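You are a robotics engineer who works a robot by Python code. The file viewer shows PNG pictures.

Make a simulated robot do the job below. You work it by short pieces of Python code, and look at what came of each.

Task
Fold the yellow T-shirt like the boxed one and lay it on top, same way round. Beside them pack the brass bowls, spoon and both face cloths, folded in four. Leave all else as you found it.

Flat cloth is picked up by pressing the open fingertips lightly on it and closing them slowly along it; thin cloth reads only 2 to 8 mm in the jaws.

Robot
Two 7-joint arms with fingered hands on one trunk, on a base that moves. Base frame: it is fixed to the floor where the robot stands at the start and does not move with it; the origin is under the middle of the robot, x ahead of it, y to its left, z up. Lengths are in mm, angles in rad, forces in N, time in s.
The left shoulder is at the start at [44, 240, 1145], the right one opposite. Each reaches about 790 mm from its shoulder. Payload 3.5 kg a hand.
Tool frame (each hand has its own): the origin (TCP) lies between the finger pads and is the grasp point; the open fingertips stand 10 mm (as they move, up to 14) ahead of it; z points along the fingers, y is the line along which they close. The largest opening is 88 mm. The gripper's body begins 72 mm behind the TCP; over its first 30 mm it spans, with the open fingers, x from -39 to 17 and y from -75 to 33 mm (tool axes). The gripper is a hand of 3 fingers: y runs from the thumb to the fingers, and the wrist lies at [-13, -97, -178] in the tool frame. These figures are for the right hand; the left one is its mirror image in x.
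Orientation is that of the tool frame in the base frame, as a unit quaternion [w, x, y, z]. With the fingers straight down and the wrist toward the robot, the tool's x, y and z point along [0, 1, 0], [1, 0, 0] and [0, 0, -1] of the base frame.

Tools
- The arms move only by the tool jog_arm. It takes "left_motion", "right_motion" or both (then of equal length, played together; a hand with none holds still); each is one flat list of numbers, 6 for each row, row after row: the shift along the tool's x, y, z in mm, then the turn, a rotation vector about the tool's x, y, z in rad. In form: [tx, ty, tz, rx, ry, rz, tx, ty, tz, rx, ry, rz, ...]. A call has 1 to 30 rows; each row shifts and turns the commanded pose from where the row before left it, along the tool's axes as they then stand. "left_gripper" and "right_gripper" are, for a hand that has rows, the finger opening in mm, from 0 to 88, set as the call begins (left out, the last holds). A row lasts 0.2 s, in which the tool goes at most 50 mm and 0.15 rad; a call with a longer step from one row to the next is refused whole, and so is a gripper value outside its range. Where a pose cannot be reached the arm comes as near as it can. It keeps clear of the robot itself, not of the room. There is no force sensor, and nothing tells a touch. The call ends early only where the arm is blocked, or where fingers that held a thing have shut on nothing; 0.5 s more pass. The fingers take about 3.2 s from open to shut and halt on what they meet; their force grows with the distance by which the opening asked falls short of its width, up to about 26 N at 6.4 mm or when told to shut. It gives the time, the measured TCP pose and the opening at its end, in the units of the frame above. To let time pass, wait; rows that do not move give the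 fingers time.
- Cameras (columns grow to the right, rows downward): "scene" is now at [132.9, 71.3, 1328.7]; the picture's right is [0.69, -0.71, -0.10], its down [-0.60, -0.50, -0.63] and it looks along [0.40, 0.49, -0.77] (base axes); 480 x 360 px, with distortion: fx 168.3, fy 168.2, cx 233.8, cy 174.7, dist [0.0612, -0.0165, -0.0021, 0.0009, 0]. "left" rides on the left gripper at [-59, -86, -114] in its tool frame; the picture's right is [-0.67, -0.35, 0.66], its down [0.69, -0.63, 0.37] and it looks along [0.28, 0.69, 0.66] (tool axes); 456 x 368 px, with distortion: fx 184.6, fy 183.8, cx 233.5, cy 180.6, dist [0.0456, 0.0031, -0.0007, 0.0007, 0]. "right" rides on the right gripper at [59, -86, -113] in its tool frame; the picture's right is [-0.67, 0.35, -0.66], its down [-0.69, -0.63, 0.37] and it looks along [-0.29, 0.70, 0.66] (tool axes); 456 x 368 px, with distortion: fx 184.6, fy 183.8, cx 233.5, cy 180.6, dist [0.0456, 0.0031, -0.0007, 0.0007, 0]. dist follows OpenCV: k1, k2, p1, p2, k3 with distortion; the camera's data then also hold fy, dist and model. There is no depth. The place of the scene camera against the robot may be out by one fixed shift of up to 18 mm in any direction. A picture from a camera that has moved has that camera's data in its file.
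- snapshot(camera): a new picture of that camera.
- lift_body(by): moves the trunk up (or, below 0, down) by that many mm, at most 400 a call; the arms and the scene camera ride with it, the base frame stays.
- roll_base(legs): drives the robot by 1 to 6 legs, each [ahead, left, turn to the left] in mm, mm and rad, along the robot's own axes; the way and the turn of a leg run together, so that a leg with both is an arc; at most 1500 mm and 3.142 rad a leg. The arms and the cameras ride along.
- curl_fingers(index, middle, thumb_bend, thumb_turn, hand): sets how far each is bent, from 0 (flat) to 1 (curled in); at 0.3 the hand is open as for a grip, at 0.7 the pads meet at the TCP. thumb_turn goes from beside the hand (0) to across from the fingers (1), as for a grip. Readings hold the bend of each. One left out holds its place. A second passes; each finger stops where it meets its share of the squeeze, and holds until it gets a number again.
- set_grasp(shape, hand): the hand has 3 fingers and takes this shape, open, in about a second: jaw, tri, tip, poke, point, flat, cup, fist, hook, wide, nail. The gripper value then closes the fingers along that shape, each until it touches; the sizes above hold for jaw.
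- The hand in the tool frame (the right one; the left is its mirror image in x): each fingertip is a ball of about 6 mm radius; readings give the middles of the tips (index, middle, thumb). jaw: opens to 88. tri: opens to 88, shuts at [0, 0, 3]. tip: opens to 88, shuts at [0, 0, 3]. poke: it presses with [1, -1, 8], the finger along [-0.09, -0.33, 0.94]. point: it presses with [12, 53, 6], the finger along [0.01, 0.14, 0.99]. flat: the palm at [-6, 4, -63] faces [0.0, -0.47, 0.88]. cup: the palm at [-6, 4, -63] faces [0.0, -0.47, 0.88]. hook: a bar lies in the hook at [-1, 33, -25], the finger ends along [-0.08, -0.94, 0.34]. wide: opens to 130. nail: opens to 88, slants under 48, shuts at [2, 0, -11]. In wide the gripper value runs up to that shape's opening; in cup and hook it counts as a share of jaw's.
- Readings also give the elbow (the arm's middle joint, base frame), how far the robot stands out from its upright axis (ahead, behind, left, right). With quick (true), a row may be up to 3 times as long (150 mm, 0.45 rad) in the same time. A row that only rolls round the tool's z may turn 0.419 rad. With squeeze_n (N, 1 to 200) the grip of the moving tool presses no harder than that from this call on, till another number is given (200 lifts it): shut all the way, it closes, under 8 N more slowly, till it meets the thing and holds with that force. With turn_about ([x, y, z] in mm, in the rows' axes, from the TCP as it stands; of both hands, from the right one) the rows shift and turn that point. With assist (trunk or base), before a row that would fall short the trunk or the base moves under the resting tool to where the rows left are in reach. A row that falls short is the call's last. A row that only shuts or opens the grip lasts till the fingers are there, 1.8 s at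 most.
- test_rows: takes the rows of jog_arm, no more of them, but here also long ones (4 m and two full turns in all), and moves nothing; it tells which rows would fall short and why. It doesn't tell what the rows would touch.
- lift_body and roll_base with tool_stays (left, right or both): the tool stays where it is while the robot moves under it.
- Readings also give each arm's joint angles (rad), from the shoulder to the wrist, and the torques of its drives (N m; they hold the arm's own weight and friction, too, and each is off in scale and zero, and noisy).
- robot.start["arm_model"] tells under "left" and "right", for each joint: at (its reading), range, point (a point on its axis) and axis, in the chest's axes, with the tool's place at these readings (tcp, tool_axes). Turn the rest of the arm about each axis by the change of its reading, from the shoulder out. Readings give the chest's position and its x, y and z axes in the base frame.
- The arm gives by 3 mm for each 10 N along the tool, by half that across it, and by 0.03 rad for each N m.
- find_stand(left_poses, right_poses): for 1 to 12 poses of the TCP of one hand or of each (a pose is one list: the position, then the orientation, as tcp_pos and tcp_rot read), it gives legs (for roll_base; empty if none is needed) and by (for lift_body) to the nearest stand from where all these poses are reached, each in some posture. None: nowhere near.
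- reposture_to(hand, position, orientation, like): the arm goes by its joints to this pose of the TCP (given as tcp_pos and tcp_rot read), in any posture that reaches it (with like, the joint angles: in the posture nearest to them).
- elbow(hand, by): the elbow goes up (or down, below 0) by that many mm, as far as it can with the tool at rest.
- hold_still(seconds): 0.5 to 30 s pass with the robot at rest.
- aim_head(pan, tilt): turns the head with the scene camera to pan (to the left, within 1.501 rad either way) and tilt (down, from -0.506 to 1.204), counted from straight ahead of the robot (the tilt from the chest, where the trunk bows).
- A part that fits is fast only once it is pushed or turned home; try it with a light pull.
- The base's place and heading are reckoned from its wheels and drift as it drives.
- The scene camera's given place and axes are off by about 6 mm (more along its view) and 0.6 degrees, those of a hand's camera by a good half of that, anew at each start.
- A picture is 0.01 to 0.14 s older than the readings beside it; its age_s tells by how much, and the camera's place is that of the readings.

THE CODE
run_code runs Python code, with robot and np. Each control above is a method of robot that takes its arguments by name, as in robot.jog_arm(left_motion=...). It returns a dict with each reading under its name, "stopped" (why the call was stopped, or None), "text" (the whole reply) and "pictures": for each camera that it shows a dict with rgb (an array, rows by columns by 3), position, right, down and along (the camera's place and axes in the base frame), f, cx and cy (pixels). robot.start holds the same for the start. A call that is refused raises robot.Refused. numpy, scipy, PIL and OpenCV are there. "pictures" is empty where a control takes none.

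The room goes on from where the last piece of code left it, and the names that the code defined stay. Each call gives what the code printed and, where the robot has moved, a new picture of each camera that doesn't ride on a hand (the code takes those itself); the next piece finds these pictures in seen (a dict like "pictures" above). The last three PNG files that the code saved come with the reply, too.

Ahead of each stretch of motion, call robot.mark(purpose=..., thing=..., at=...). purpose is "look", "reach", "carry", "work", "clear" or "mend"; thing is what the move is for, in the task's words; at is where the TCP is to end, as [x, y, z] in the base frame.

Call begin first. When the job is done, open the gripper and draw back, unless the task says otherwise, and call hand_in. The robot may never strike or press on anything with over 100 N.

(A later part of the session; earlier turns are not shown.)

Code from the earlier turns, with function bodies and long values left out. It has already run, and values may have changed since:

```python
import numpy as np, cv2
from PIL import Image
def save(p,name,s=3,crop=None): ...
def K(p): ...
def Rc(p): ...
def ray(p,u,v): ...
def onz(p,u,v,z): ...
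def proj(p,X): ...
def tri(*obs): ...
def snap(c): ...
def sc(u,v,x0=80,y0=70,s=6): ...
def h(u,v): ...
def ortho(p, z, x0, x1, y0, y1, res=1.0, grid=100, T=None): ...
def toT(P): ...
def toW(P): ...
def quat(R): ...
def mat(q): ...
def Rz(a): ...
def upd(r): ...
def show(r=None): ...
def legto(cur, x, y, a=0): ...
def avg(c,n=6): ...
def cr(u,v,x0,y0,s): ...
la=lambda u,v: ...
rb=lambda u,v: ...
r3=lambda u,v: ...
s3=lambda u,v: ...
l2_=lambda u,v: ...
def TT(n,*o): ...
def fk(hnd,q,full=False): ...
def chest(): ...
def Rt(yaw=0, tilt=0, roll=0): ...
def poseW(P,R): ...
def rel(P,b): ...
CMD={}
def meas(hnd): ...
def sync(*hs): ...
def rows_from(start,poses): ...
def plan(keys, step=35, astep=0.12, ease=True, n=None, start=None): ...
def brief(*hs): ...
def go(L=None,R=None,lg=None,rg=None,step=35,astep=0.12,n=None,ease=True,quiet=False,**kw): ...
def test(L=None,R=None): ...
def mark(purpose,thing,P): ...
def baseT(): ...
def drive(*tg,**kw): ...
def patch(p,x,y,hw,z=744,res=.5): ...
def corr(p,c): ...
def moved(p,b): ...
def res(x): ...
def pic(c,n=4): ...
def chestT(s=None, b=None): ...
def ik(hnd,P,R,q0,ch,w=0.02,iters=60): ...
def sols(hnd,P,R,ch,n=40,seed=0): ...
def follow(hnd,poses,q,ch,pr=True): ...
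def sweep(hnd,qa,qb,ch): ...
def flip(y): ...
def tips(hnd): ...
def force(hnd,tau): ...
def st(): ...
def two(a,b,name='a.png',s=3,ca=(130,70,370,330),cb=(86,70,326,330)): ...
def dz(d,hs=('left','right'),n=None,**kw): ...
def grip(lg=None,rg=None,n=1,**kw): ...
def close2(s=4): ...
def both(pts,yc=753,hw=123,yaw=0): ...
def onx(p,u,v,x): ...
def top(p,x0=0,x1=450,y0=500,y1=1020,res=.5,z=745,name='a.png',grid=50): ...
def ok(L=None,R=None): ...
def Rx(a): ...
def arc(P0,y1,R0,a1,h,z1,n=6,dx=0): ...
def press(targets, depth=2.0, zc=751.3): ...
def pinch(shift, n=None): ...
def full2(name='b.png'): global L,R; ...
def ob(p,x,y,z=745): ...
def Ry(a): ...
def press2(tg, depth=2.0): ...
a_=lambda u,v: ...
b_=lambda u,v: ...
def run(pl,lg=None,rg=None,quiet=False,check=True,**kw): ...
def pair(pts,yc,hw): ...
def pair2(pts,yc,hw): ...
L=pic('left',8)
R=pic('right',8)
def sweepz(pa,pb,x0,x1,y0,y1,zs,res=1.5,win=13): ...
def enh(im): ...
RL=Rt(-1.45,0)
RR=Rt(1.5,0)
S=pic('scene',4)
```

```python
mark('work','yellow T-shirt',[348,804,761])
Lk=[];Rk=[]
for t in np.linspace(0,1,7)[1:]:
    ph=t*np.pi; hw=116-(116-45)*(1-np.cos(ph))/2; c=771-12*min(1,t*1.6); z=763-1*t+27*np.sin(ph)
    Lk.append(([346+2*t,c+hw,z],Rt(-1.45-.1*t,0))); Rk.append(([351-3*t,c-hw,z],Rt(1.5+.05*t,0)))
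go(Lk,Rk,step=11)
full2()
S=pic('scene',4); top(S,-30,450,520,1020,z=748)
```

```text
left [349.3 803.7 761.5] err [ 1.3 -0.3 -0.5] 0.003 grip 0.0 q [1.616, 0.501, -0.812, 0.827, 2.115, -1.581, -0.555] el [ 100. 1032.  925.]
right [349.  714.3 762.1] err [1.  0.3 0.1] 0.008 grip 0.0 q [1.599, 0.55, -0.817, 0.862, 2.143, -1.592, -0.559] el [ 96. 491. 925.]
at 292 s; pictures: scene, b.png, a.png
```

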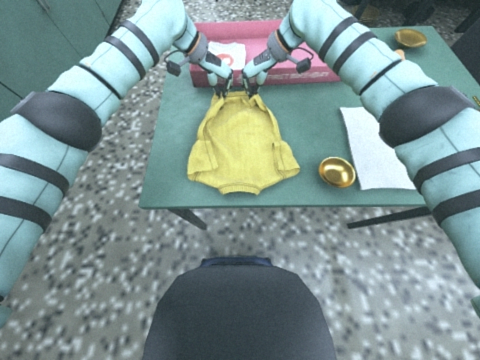

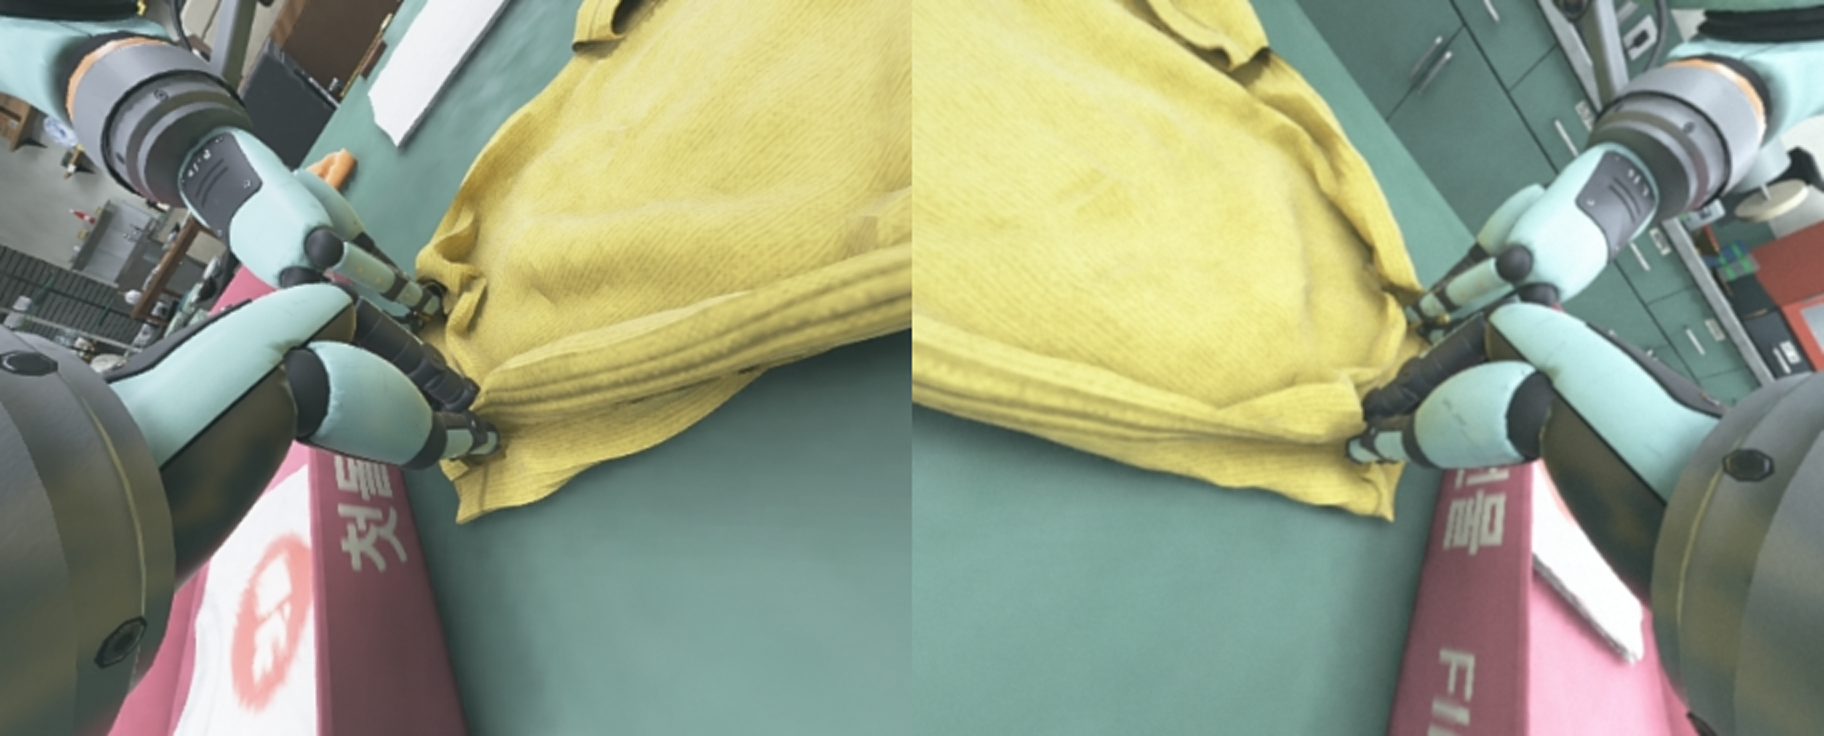

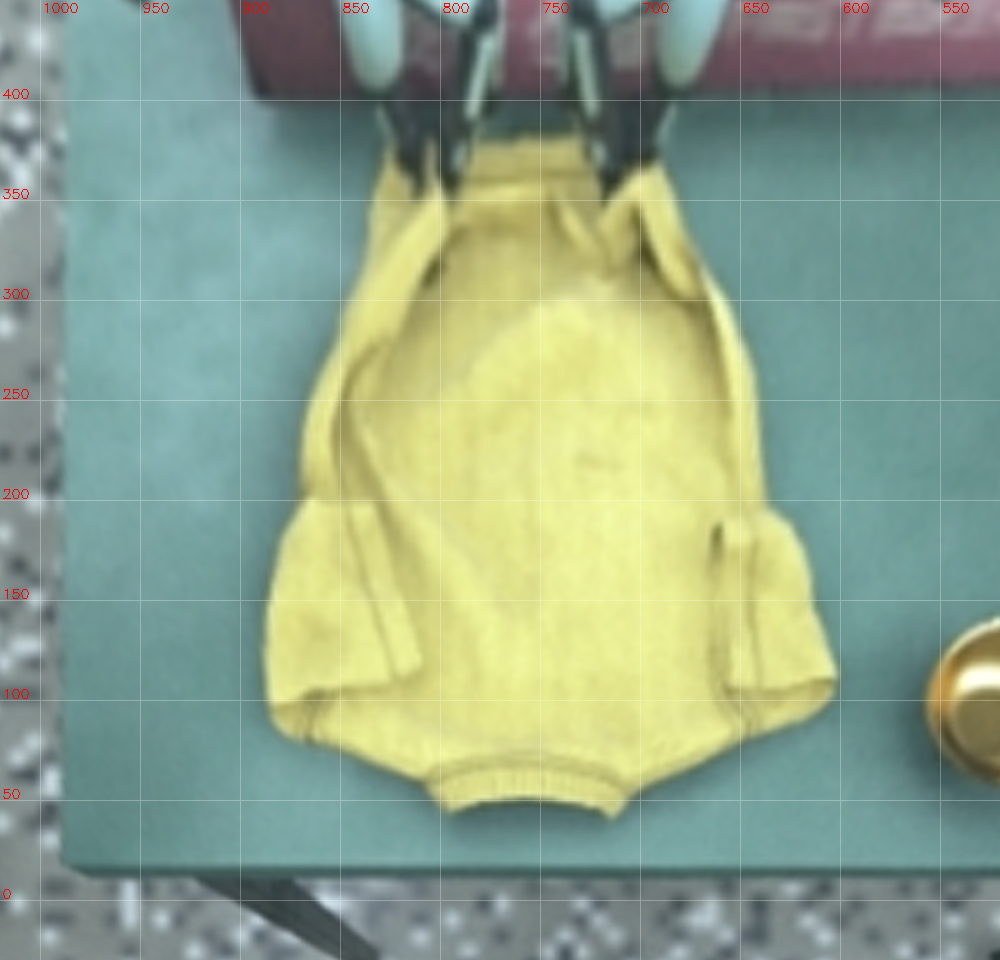

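```python
mark('work','yellow T-shirt',[128,615,795])
go([([348,804,756],CMD['left'][1])],[([348,714,756],CMD['right'][1])],quiet=True,n=2)
go(None,[([348,713,760],CMD['right'][1])],rg=20,n=4,quiet=True)
go(None,[([345,712,795],Rt(1.55,0)),([240,670,825],Rt(1.6,0)),([128,617,800],Rt(1.68,0))],rg=30,step=30)
R=pic('right');L=pic('left');two(L,R,'b.png',s=2,ca=(0,0,456,368),cb=(0,0,456,368))
S=pic('scene',4); top(S,-30,450,520,1020,z=748)
```

```text
right [128.6 617.3 799.5] err [ 0.6  0.3 -0.5] 0.005 grip 29.8 q [1.175, 1.244, -0.672, 2.079, 2.283, -1.449, -0.265] el [-21. 294. 935.]
at 298 s; pictures: scene, b.png, a.png
```

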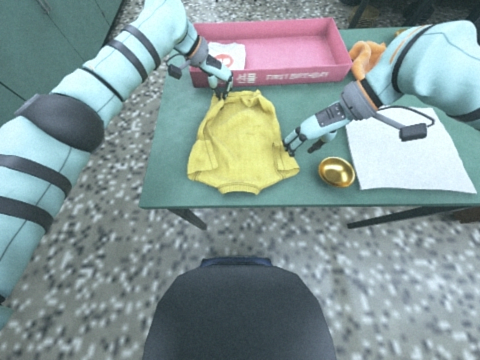

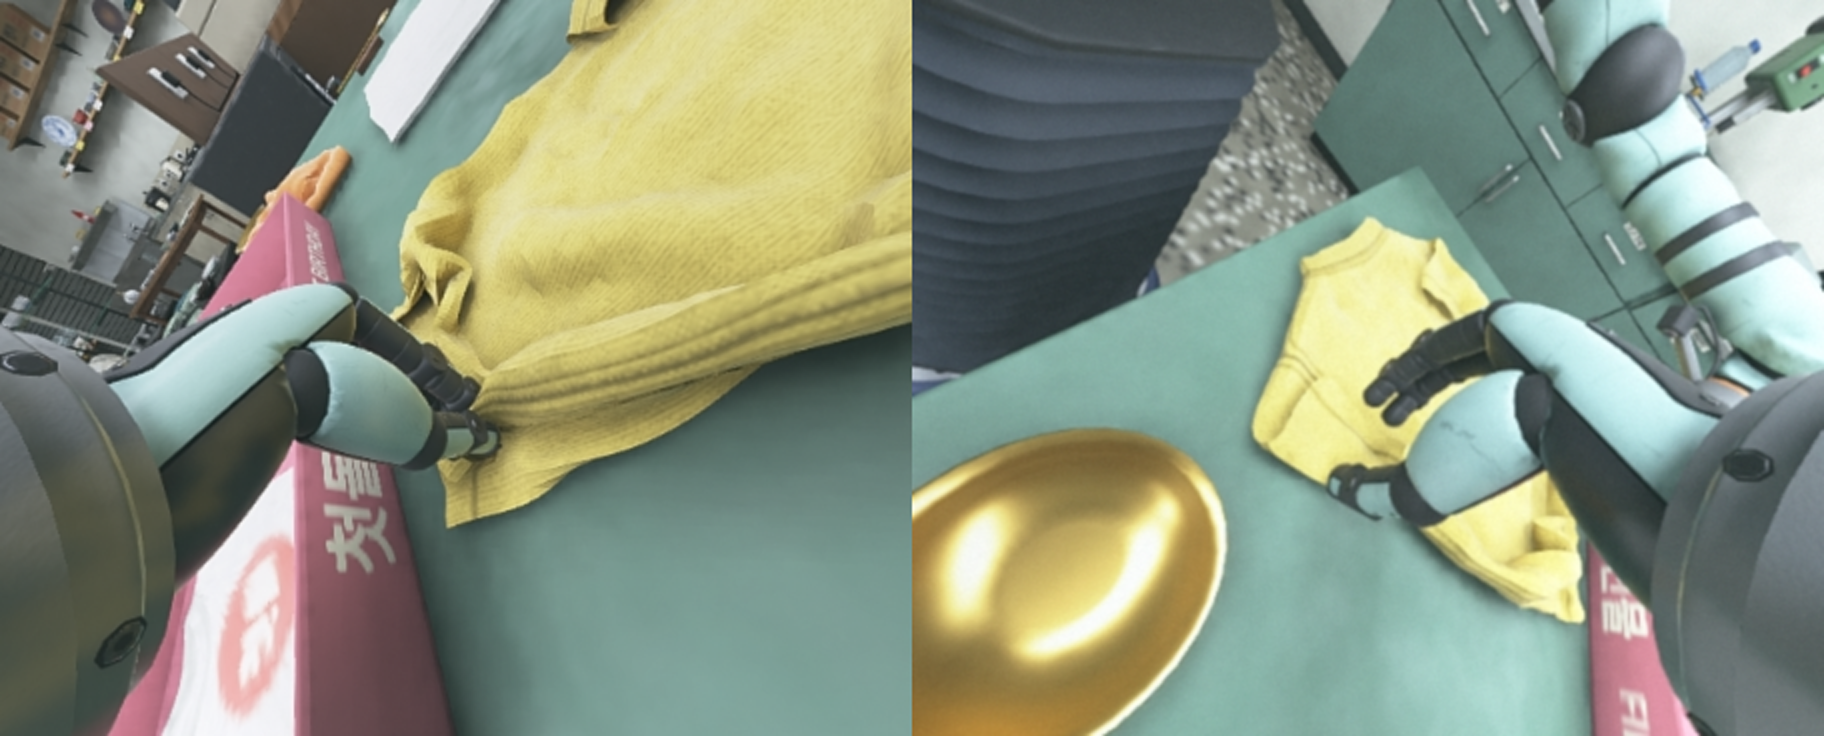

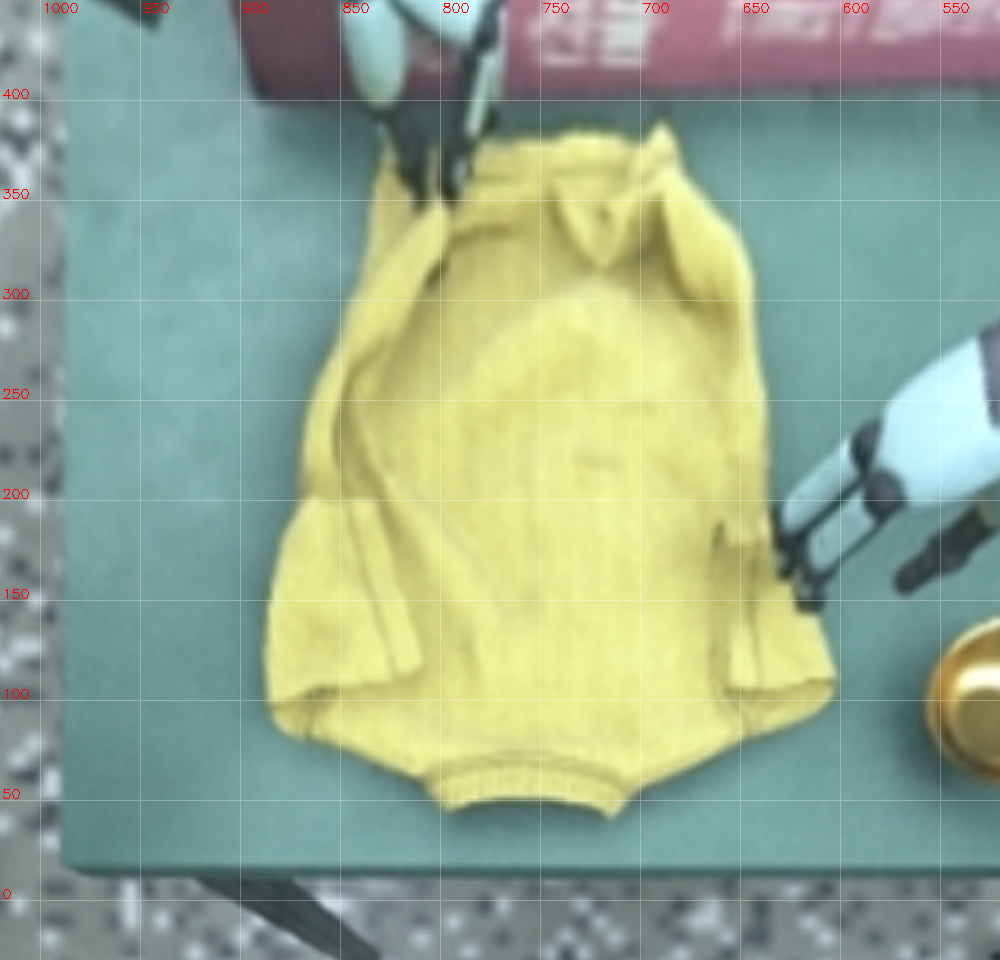

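```python
mark('work','yellow T-shirt',[126,629,751])
RR=Rt(1.68,0.08)
go(None,[([128,615,764],RR)],step=16,quiet=True)
press2({'right':(128,615,RR)},2.0)
st()
pinch({'right':13})
P0=CMD['right'][0].copy(); print(P0)
go(None,[([P0[0],P0[1]+4,772],Rt(1.66,0.03))],step=10,quiet=True)
R=pic('right');L=pic('left');two(L,R,'b.png',s=2,ca=(0,0,456,368),cb=(0,0,456,368))
S=pic('scene',4); top(S,-30,450,520,1020,z=748)
```

```text
left [348.7 803.4 755.6] err [ 0.7 -0.6 -0.4] g 0.0 tipz [752.9 751.1 752.6] tau [16.6, 4.21, 3.87, 2.65, 0.26, 0.19] bend [0.7, 0.72, 0.7, 1.0]
right [128.1 615.5 751.7] err [0.5 0.3 1.5] g 30.4 tipz [750.1 750.3 747.9] tau [5.96, 7.73, 2.72, 1.12, -0.27, -0.28] bend [0.57, 0.57, 0.56, 1.0]
[126.2038 628.1076 750.2372]
at 304 s; pictures: scene, b.png, a.png
```

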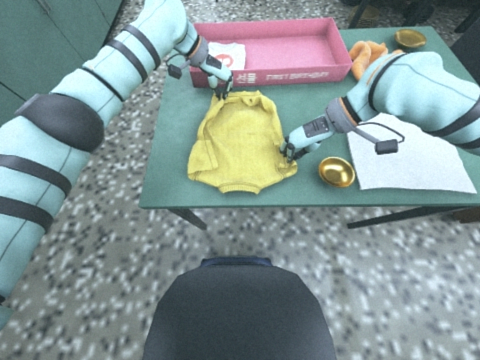

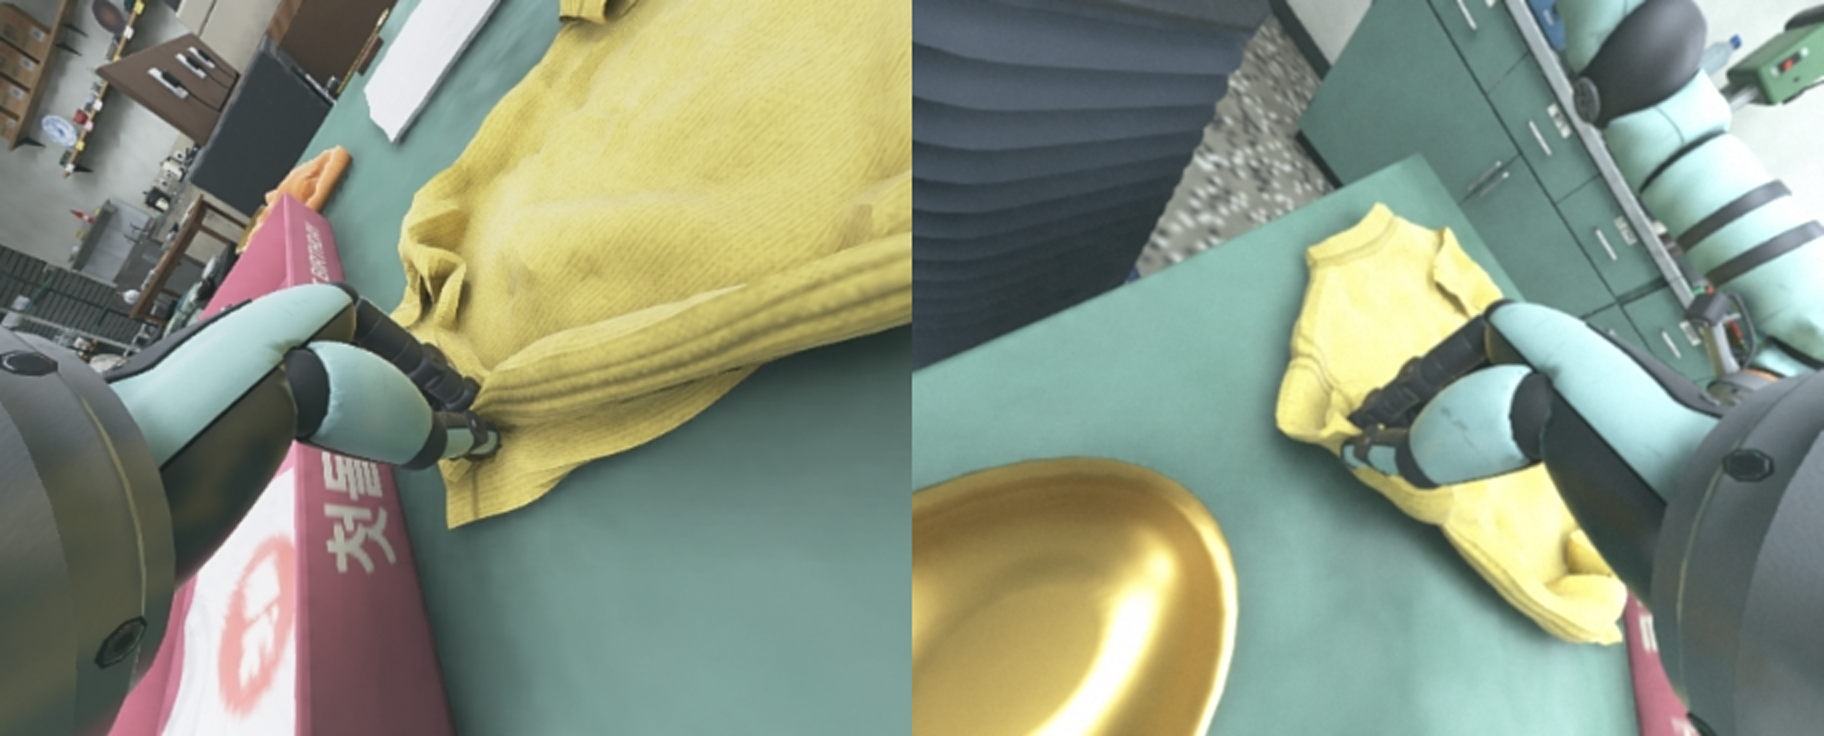

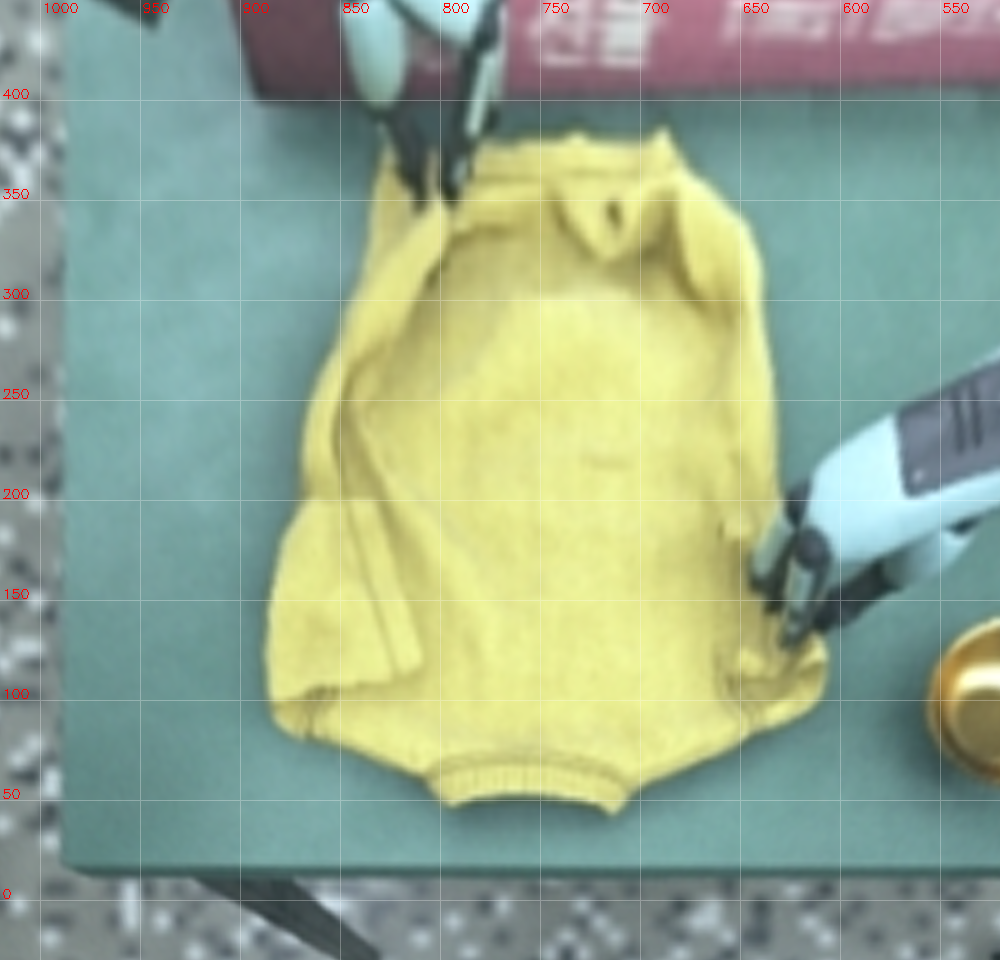

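```python
mark('work','yellow T-shirt',[122,726,764])
go(None,[([125,648,792],Rt(1.62,-.08)),([124,678,803],Rt(1.58,-.22)),([123,708,791],Rt(1.54,-.38)),([122,726,765],Rt(1.5,-.5))],step=12)
R=pic('right');L=pic('left');two(L,R,'b.png',s=2,ca=(0,0,456,368),cb=(0,0,456,368))
S=pic('scene',4); top(S,-30,450,520,1020,z=748)
```

```text
right [122.2 727.5 765.1] err [0.2 1.5 0.1] 0.008 grip 0.0 q [1.7, 0.773, -1.215, 1.95, 2.021, -1.735, 0.567] el [ 90. 441. 967.]
at 307 s; pictures: scene, b.png, a.png
```

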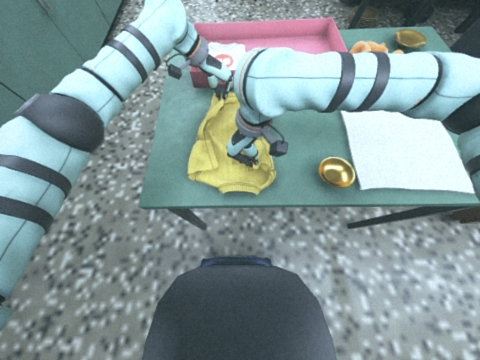

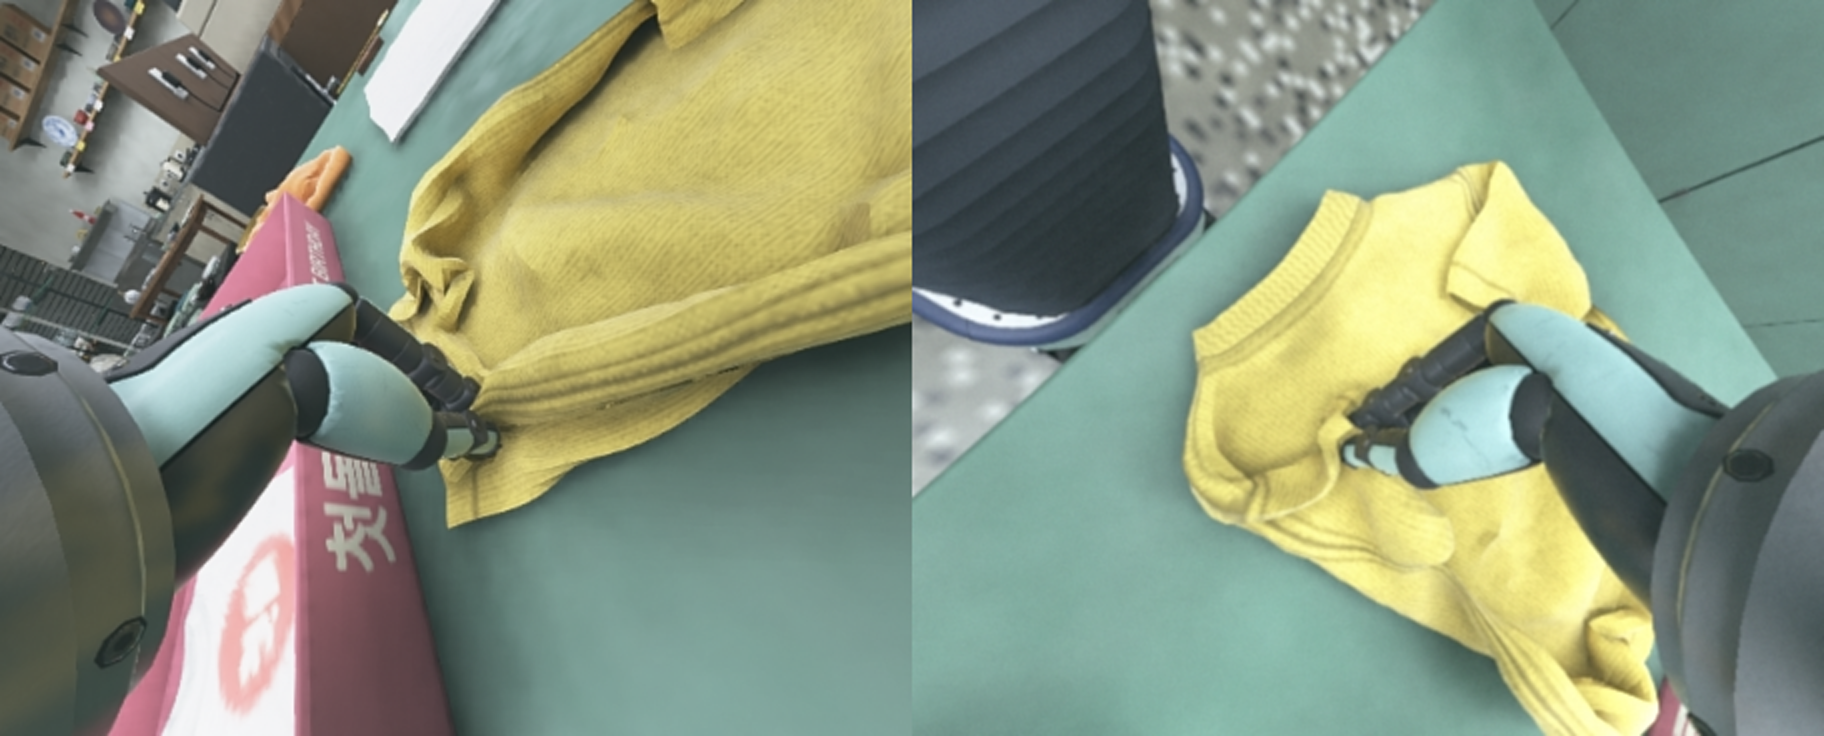

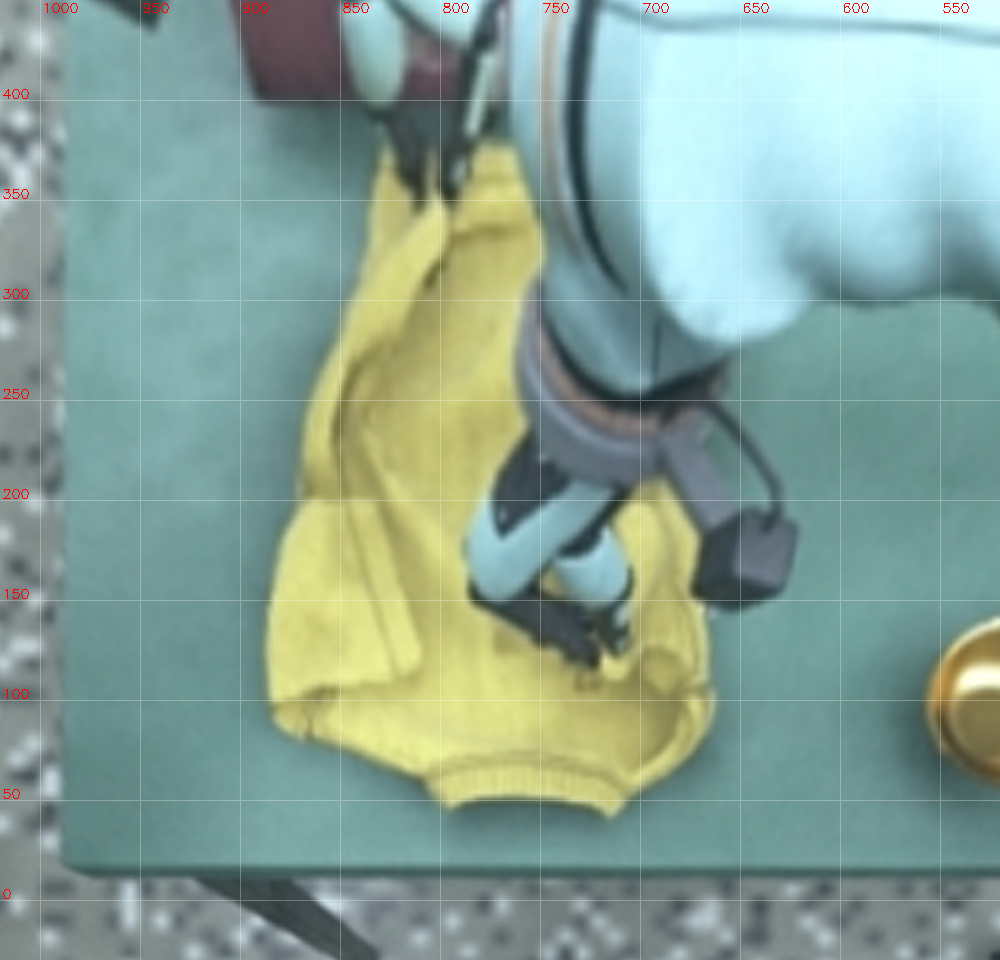

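```python
mark('work','yellow T-shirt',[116,764,762])
go(None,[([119,746,767],Rt(1.5,-.5)),([116,764,762],Rt(1.5,-.5))],step=10)
R=pic('right');L=pic('left');two(L,R,'b.png',s=2,ca=(0,0,456,368),cb=(0,0,456,368))
S=pic('scene',4); a=top(S,0,420,620,920,z=748,name=None); b=top(R,0,420,620,920,z=748,name=None); Image.fromarray(np.hstack([a,b])).save('a.png')
```

```text
right [116.6 765.4 761.6] err [ 0.6  1.4 -0.4] 0.006 grip 0.0 q [1.745, 0.651, -1.25, 1.874, 2.007, -1.733, 0.62] el [100. 479. 966.]
at 309 s; pictures: scene, b.png, a.png
```

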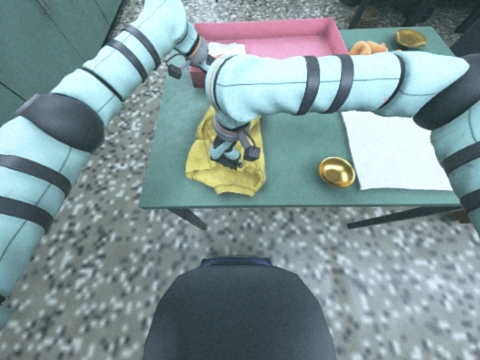

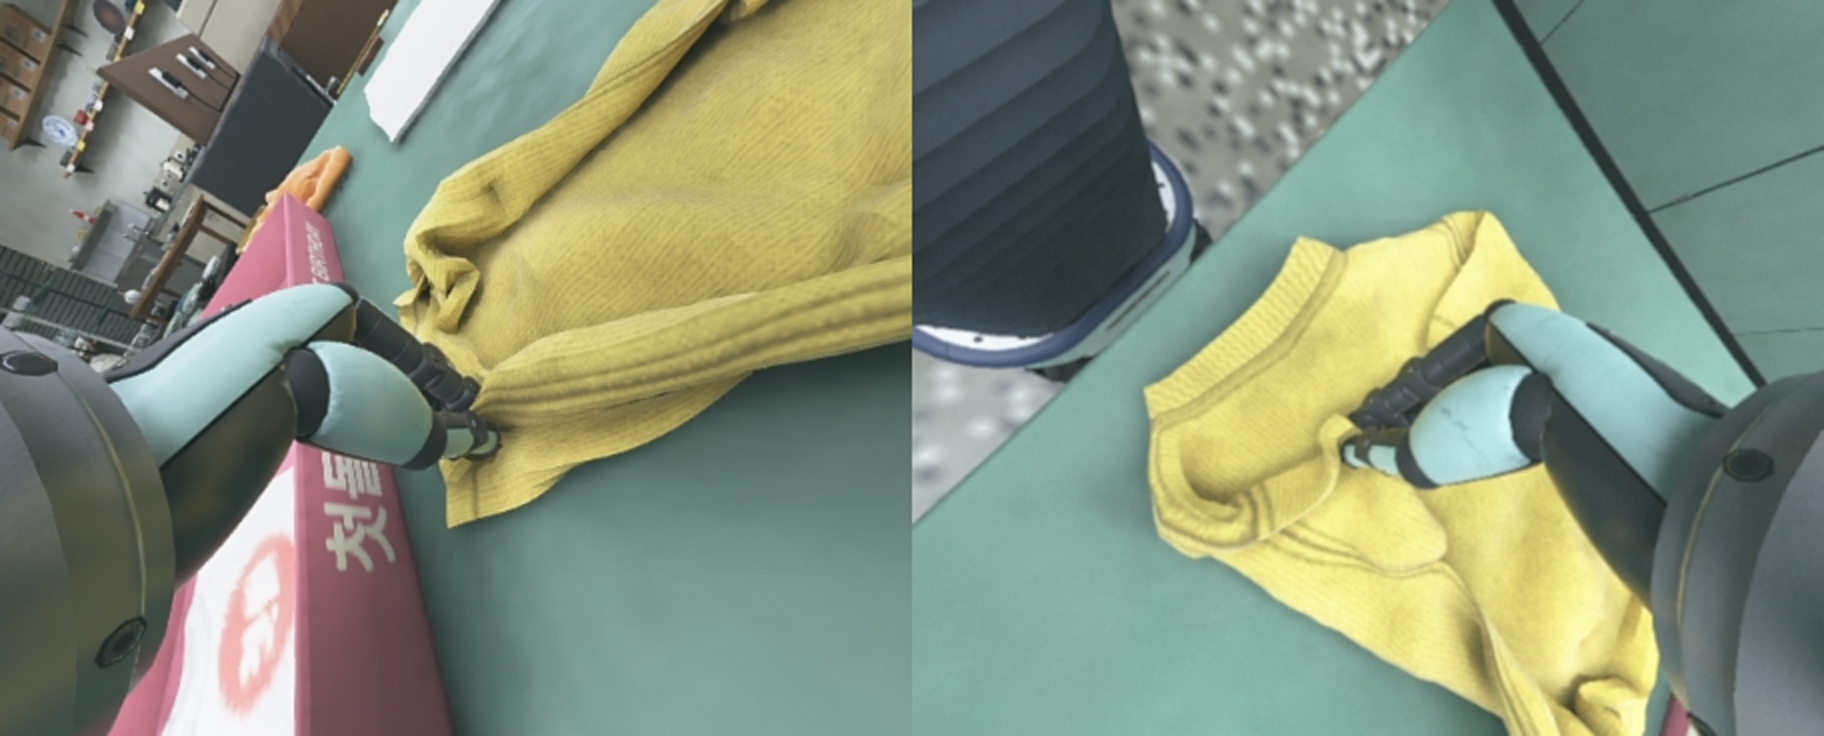

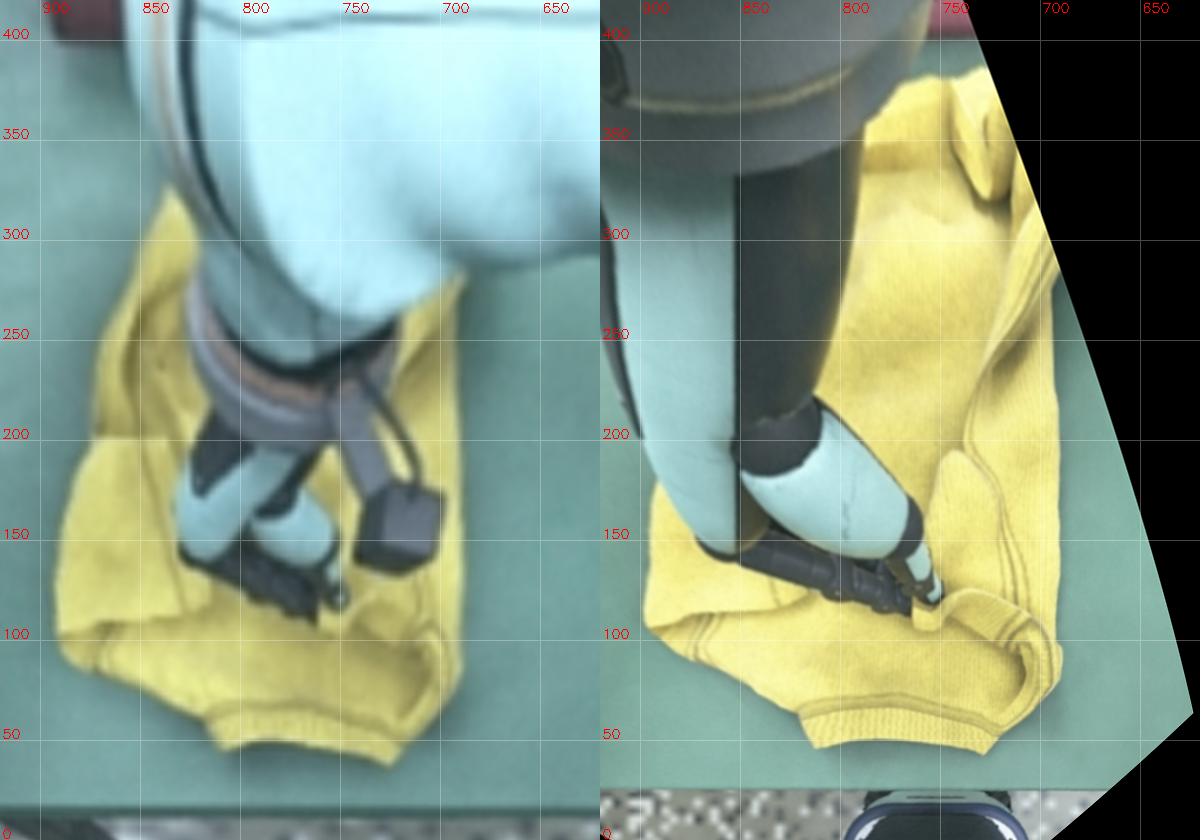

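```python
mark('work','yellow T-shirt',[116,885,795])
go(None,[([115,768,759],Rt(1.5,-.5))],n=2,quiet=True)
go(None,[([115,770,764],Rt(1.5,-.45))],rg=24,n=4,quiet=True)
go(None,[([115,782,800],Rt(1.5,-.3)),([115,840,815],Rt(1.5,-.15)),([116,882,798],Rt(1.5,-.08))],rg=30,step=25)
R=pic('right');L=pic('left');two(L,R,'b.png',s=2,ca=(0,0,456,368),cb=(0,0,456,368))
S=pic('scene',4); a=top(S,0,420,620,920,z=748,name=None); b=top(R,0,420,620,920,z=748,name=None); Image.fromarray(np.hstack([a,b])).save('a.png')
```

```text
right [116.9 882.3 797.9] err [ 0.9  0.3 -0.1] 0.008 grip 29.0 q [1.662, 0.483, -1.056, 1.799, 1.756, -1.461, 0.531] el [101. 518. 929.]
at 313 s; pictures: scene, b.png, a.png
```

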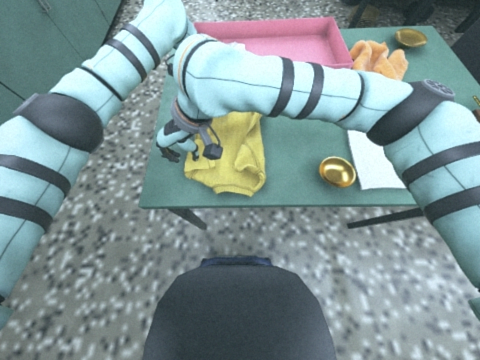

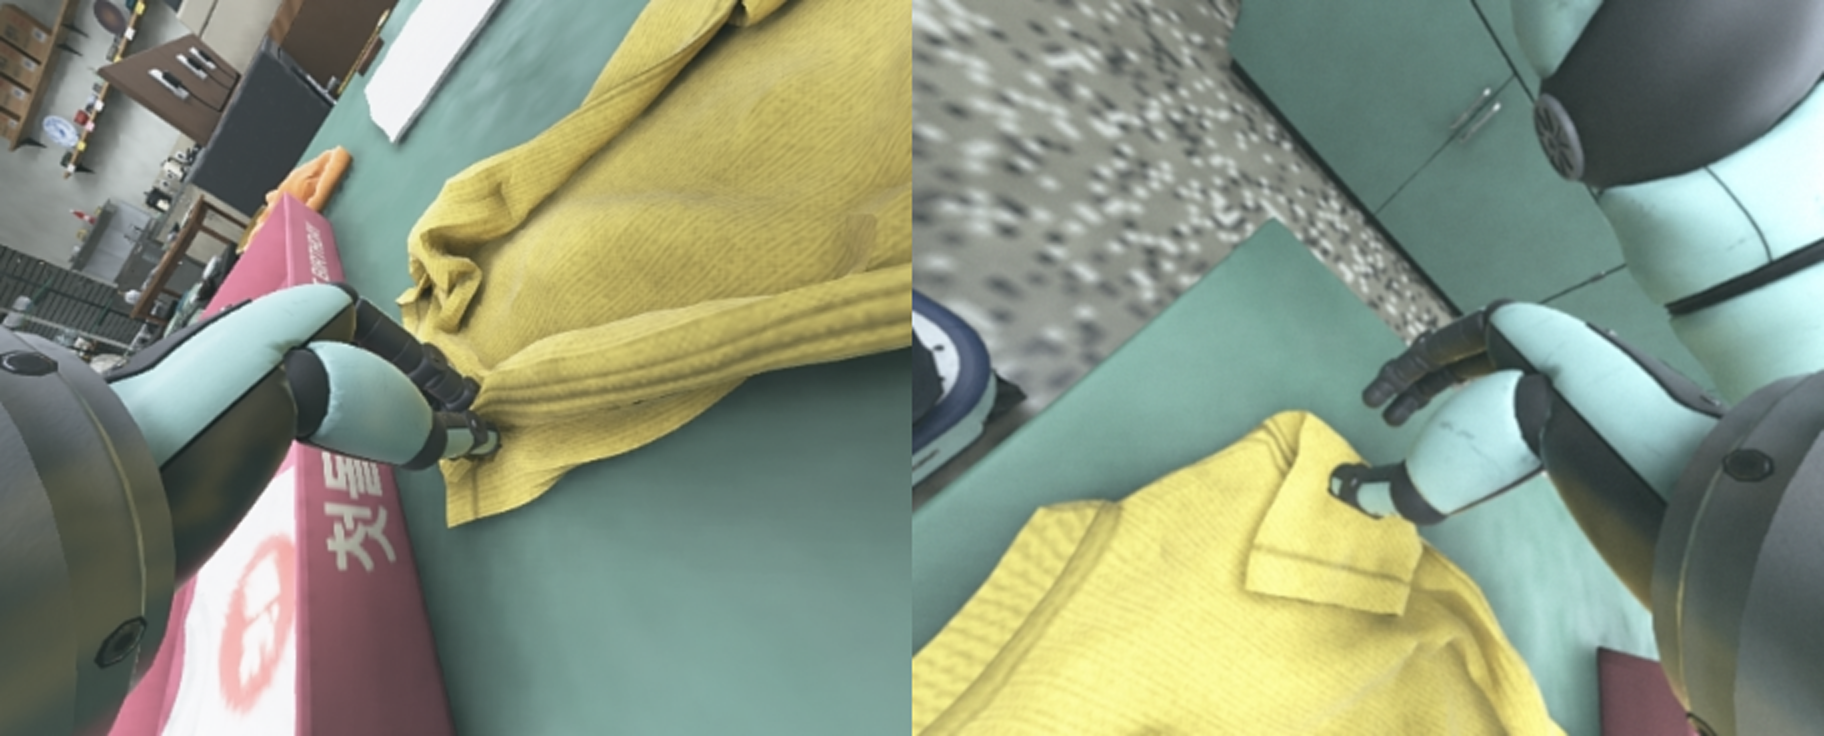

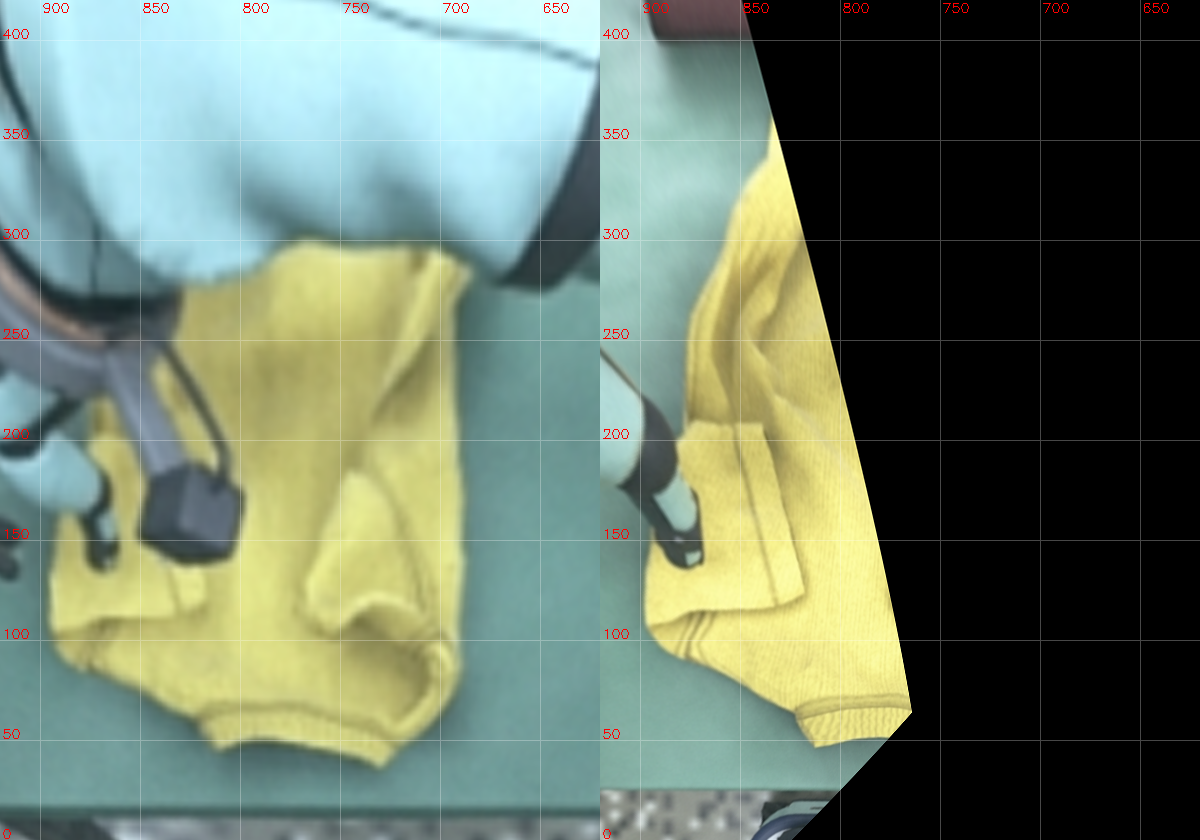

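```python
mark('work','yellow T-shirt',[112,792,762])
RR=Rt(1.5,-0.08)
go(None,[([120,886,764],RR)],step=16,quiet=True)
press2({'right':(120,886,RR)},2.0)
pinch({'right':-13})
P0=CMD['right'][0].copy(); print(P0)
go(None,[([119,870,772],Rt(1.5,-0.03)),([117,853,790],Rt(1.52,.08)),([115,830,793],Rt(1.55,.2)),([113,808,781],Rt(1.58,.3)),([112,796,764],Rt(1.6,.38))],step=12)
R=pic('right');L=pic('left');two(L,R,'b.png',s=2,ca=(0,0,456,368),cb=(0,0,456,368))
S=pic('scene',4); a=top(S,0,420,620,920,z=748,name=None); b=top(R,0,420,620,920,z=748,name=None); Image.fromarray(np.hstack([a,b])).save('a.png')
```

```text
[117.8138 872.7342 750.2052]
right [112.5 796.1 763.6] err [ 0.5  0.1 -0.4] 0.004 grip 0.0 q [1.084, 0.763, -0.752, 2.051, 1.759, -1.077, -0.14] el [ 12. 387. 823.]
at 321 s; pictures: scene, b.png, a.png
```

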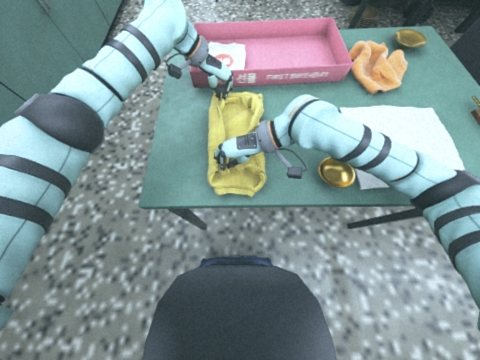

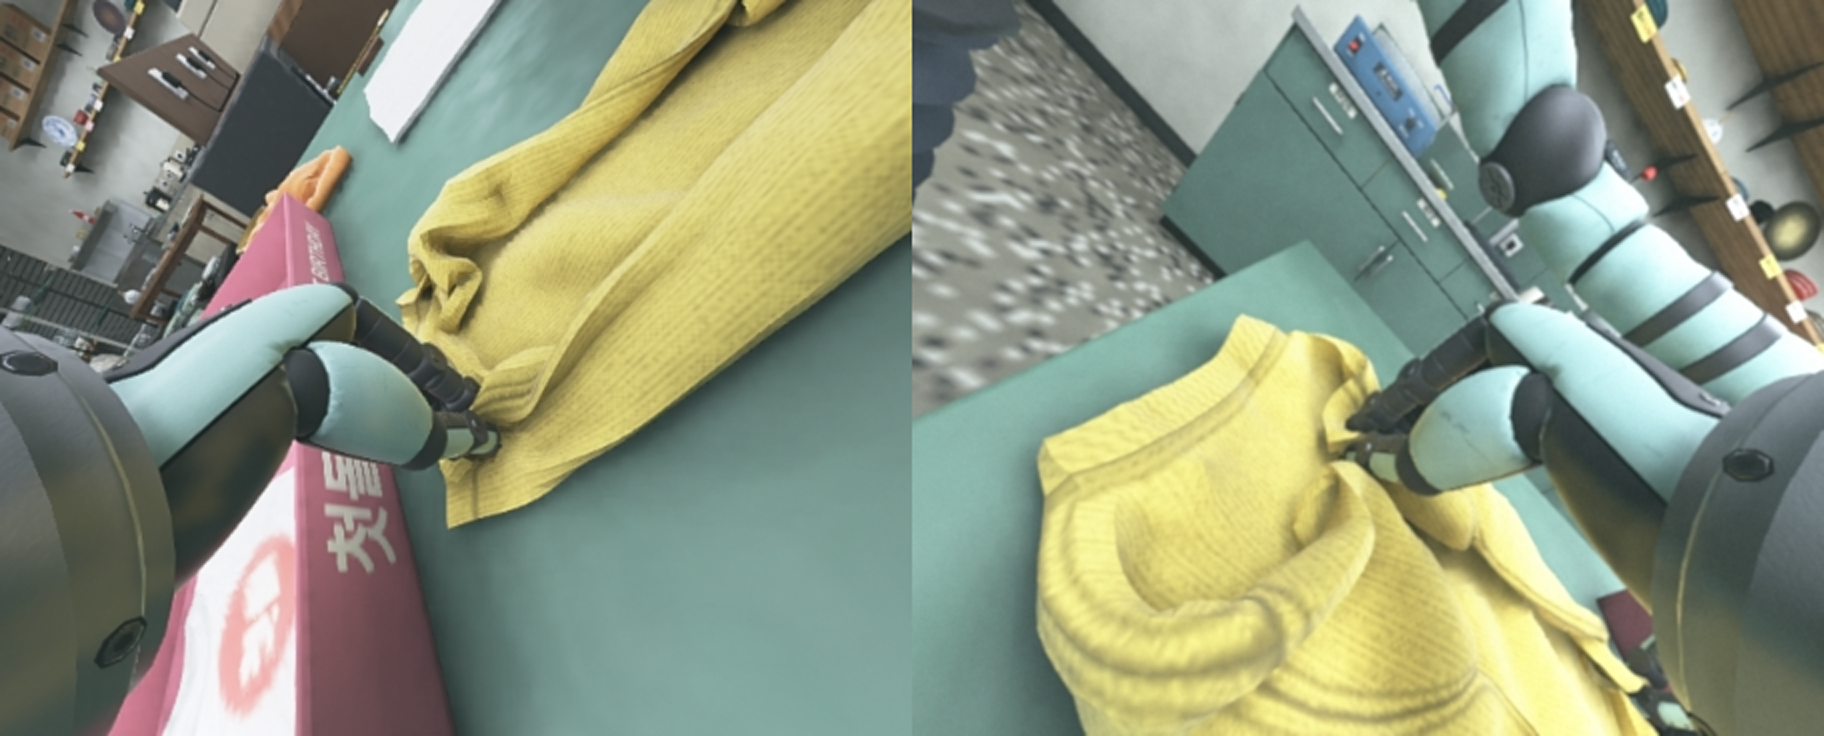

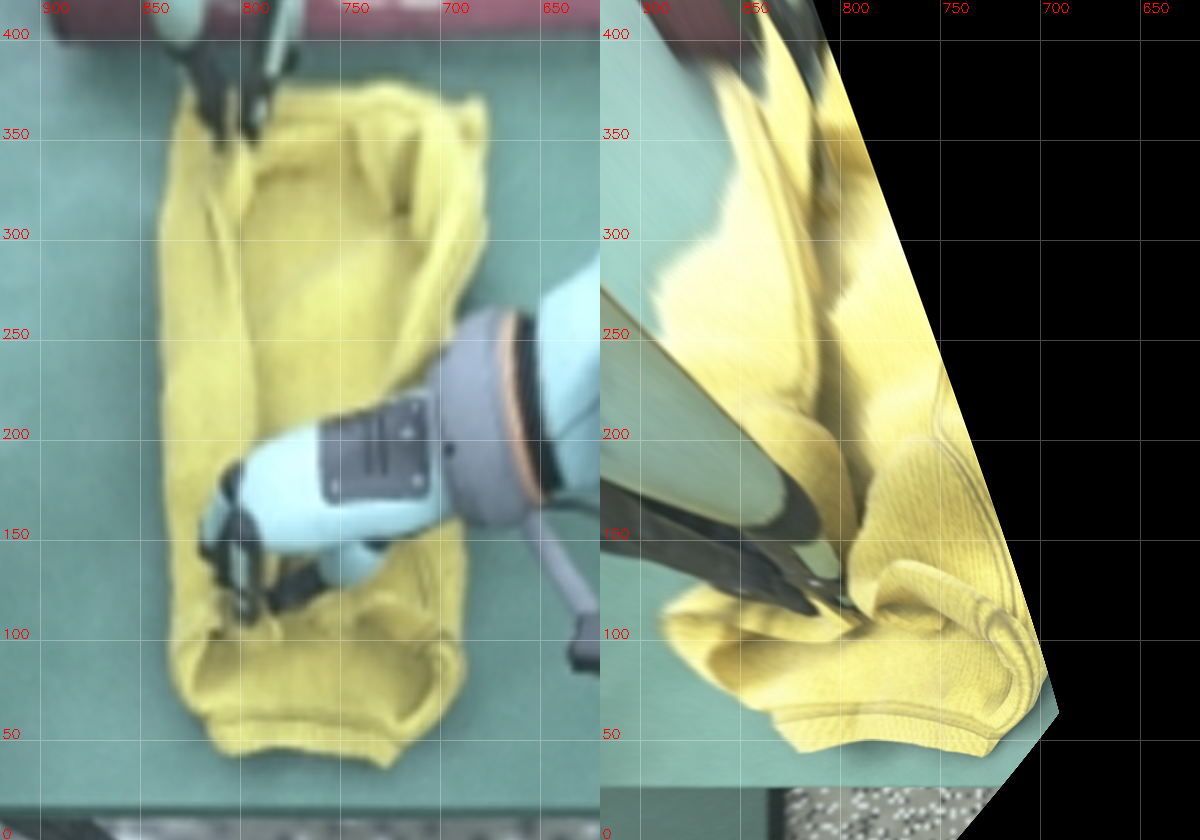

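```python
mark('work','yellow T-shirt',[340,690,810])
go(None,[([112,792,765],Rt(1.6,.3))],rg=24,n=5,quiet=True)
go(None,[([114,785,800],Rt(1.58,.1)),([220,735,830],Rt(1.4,0)),([335,675,812],Rt(1.3,0))],step=28,rg=30)
R=pic('right');L=pic('left');two(L,R,'b.png',s=2,ca=(0,0,456,368),cb=(0,0,456,368))
S=pic('scene',4); a=top(S,0,420,620,920,z=750,name=None); b=top(R,0,420,620,920,z=750,name=None); Image.fromarray(np.hstack([a,b])).save('a.png')
```

```text
right [335.9 674.2 810.5] err [ 0.9 -0.8 -1.5] 0.005 grip 29.8 q [1.557, 0.782, -0.815, 1.216, 2.079, -1.504, -0.201] el [ 80. 424. 939.]
at 325 s; pictures: scene, b.png, a.png
```

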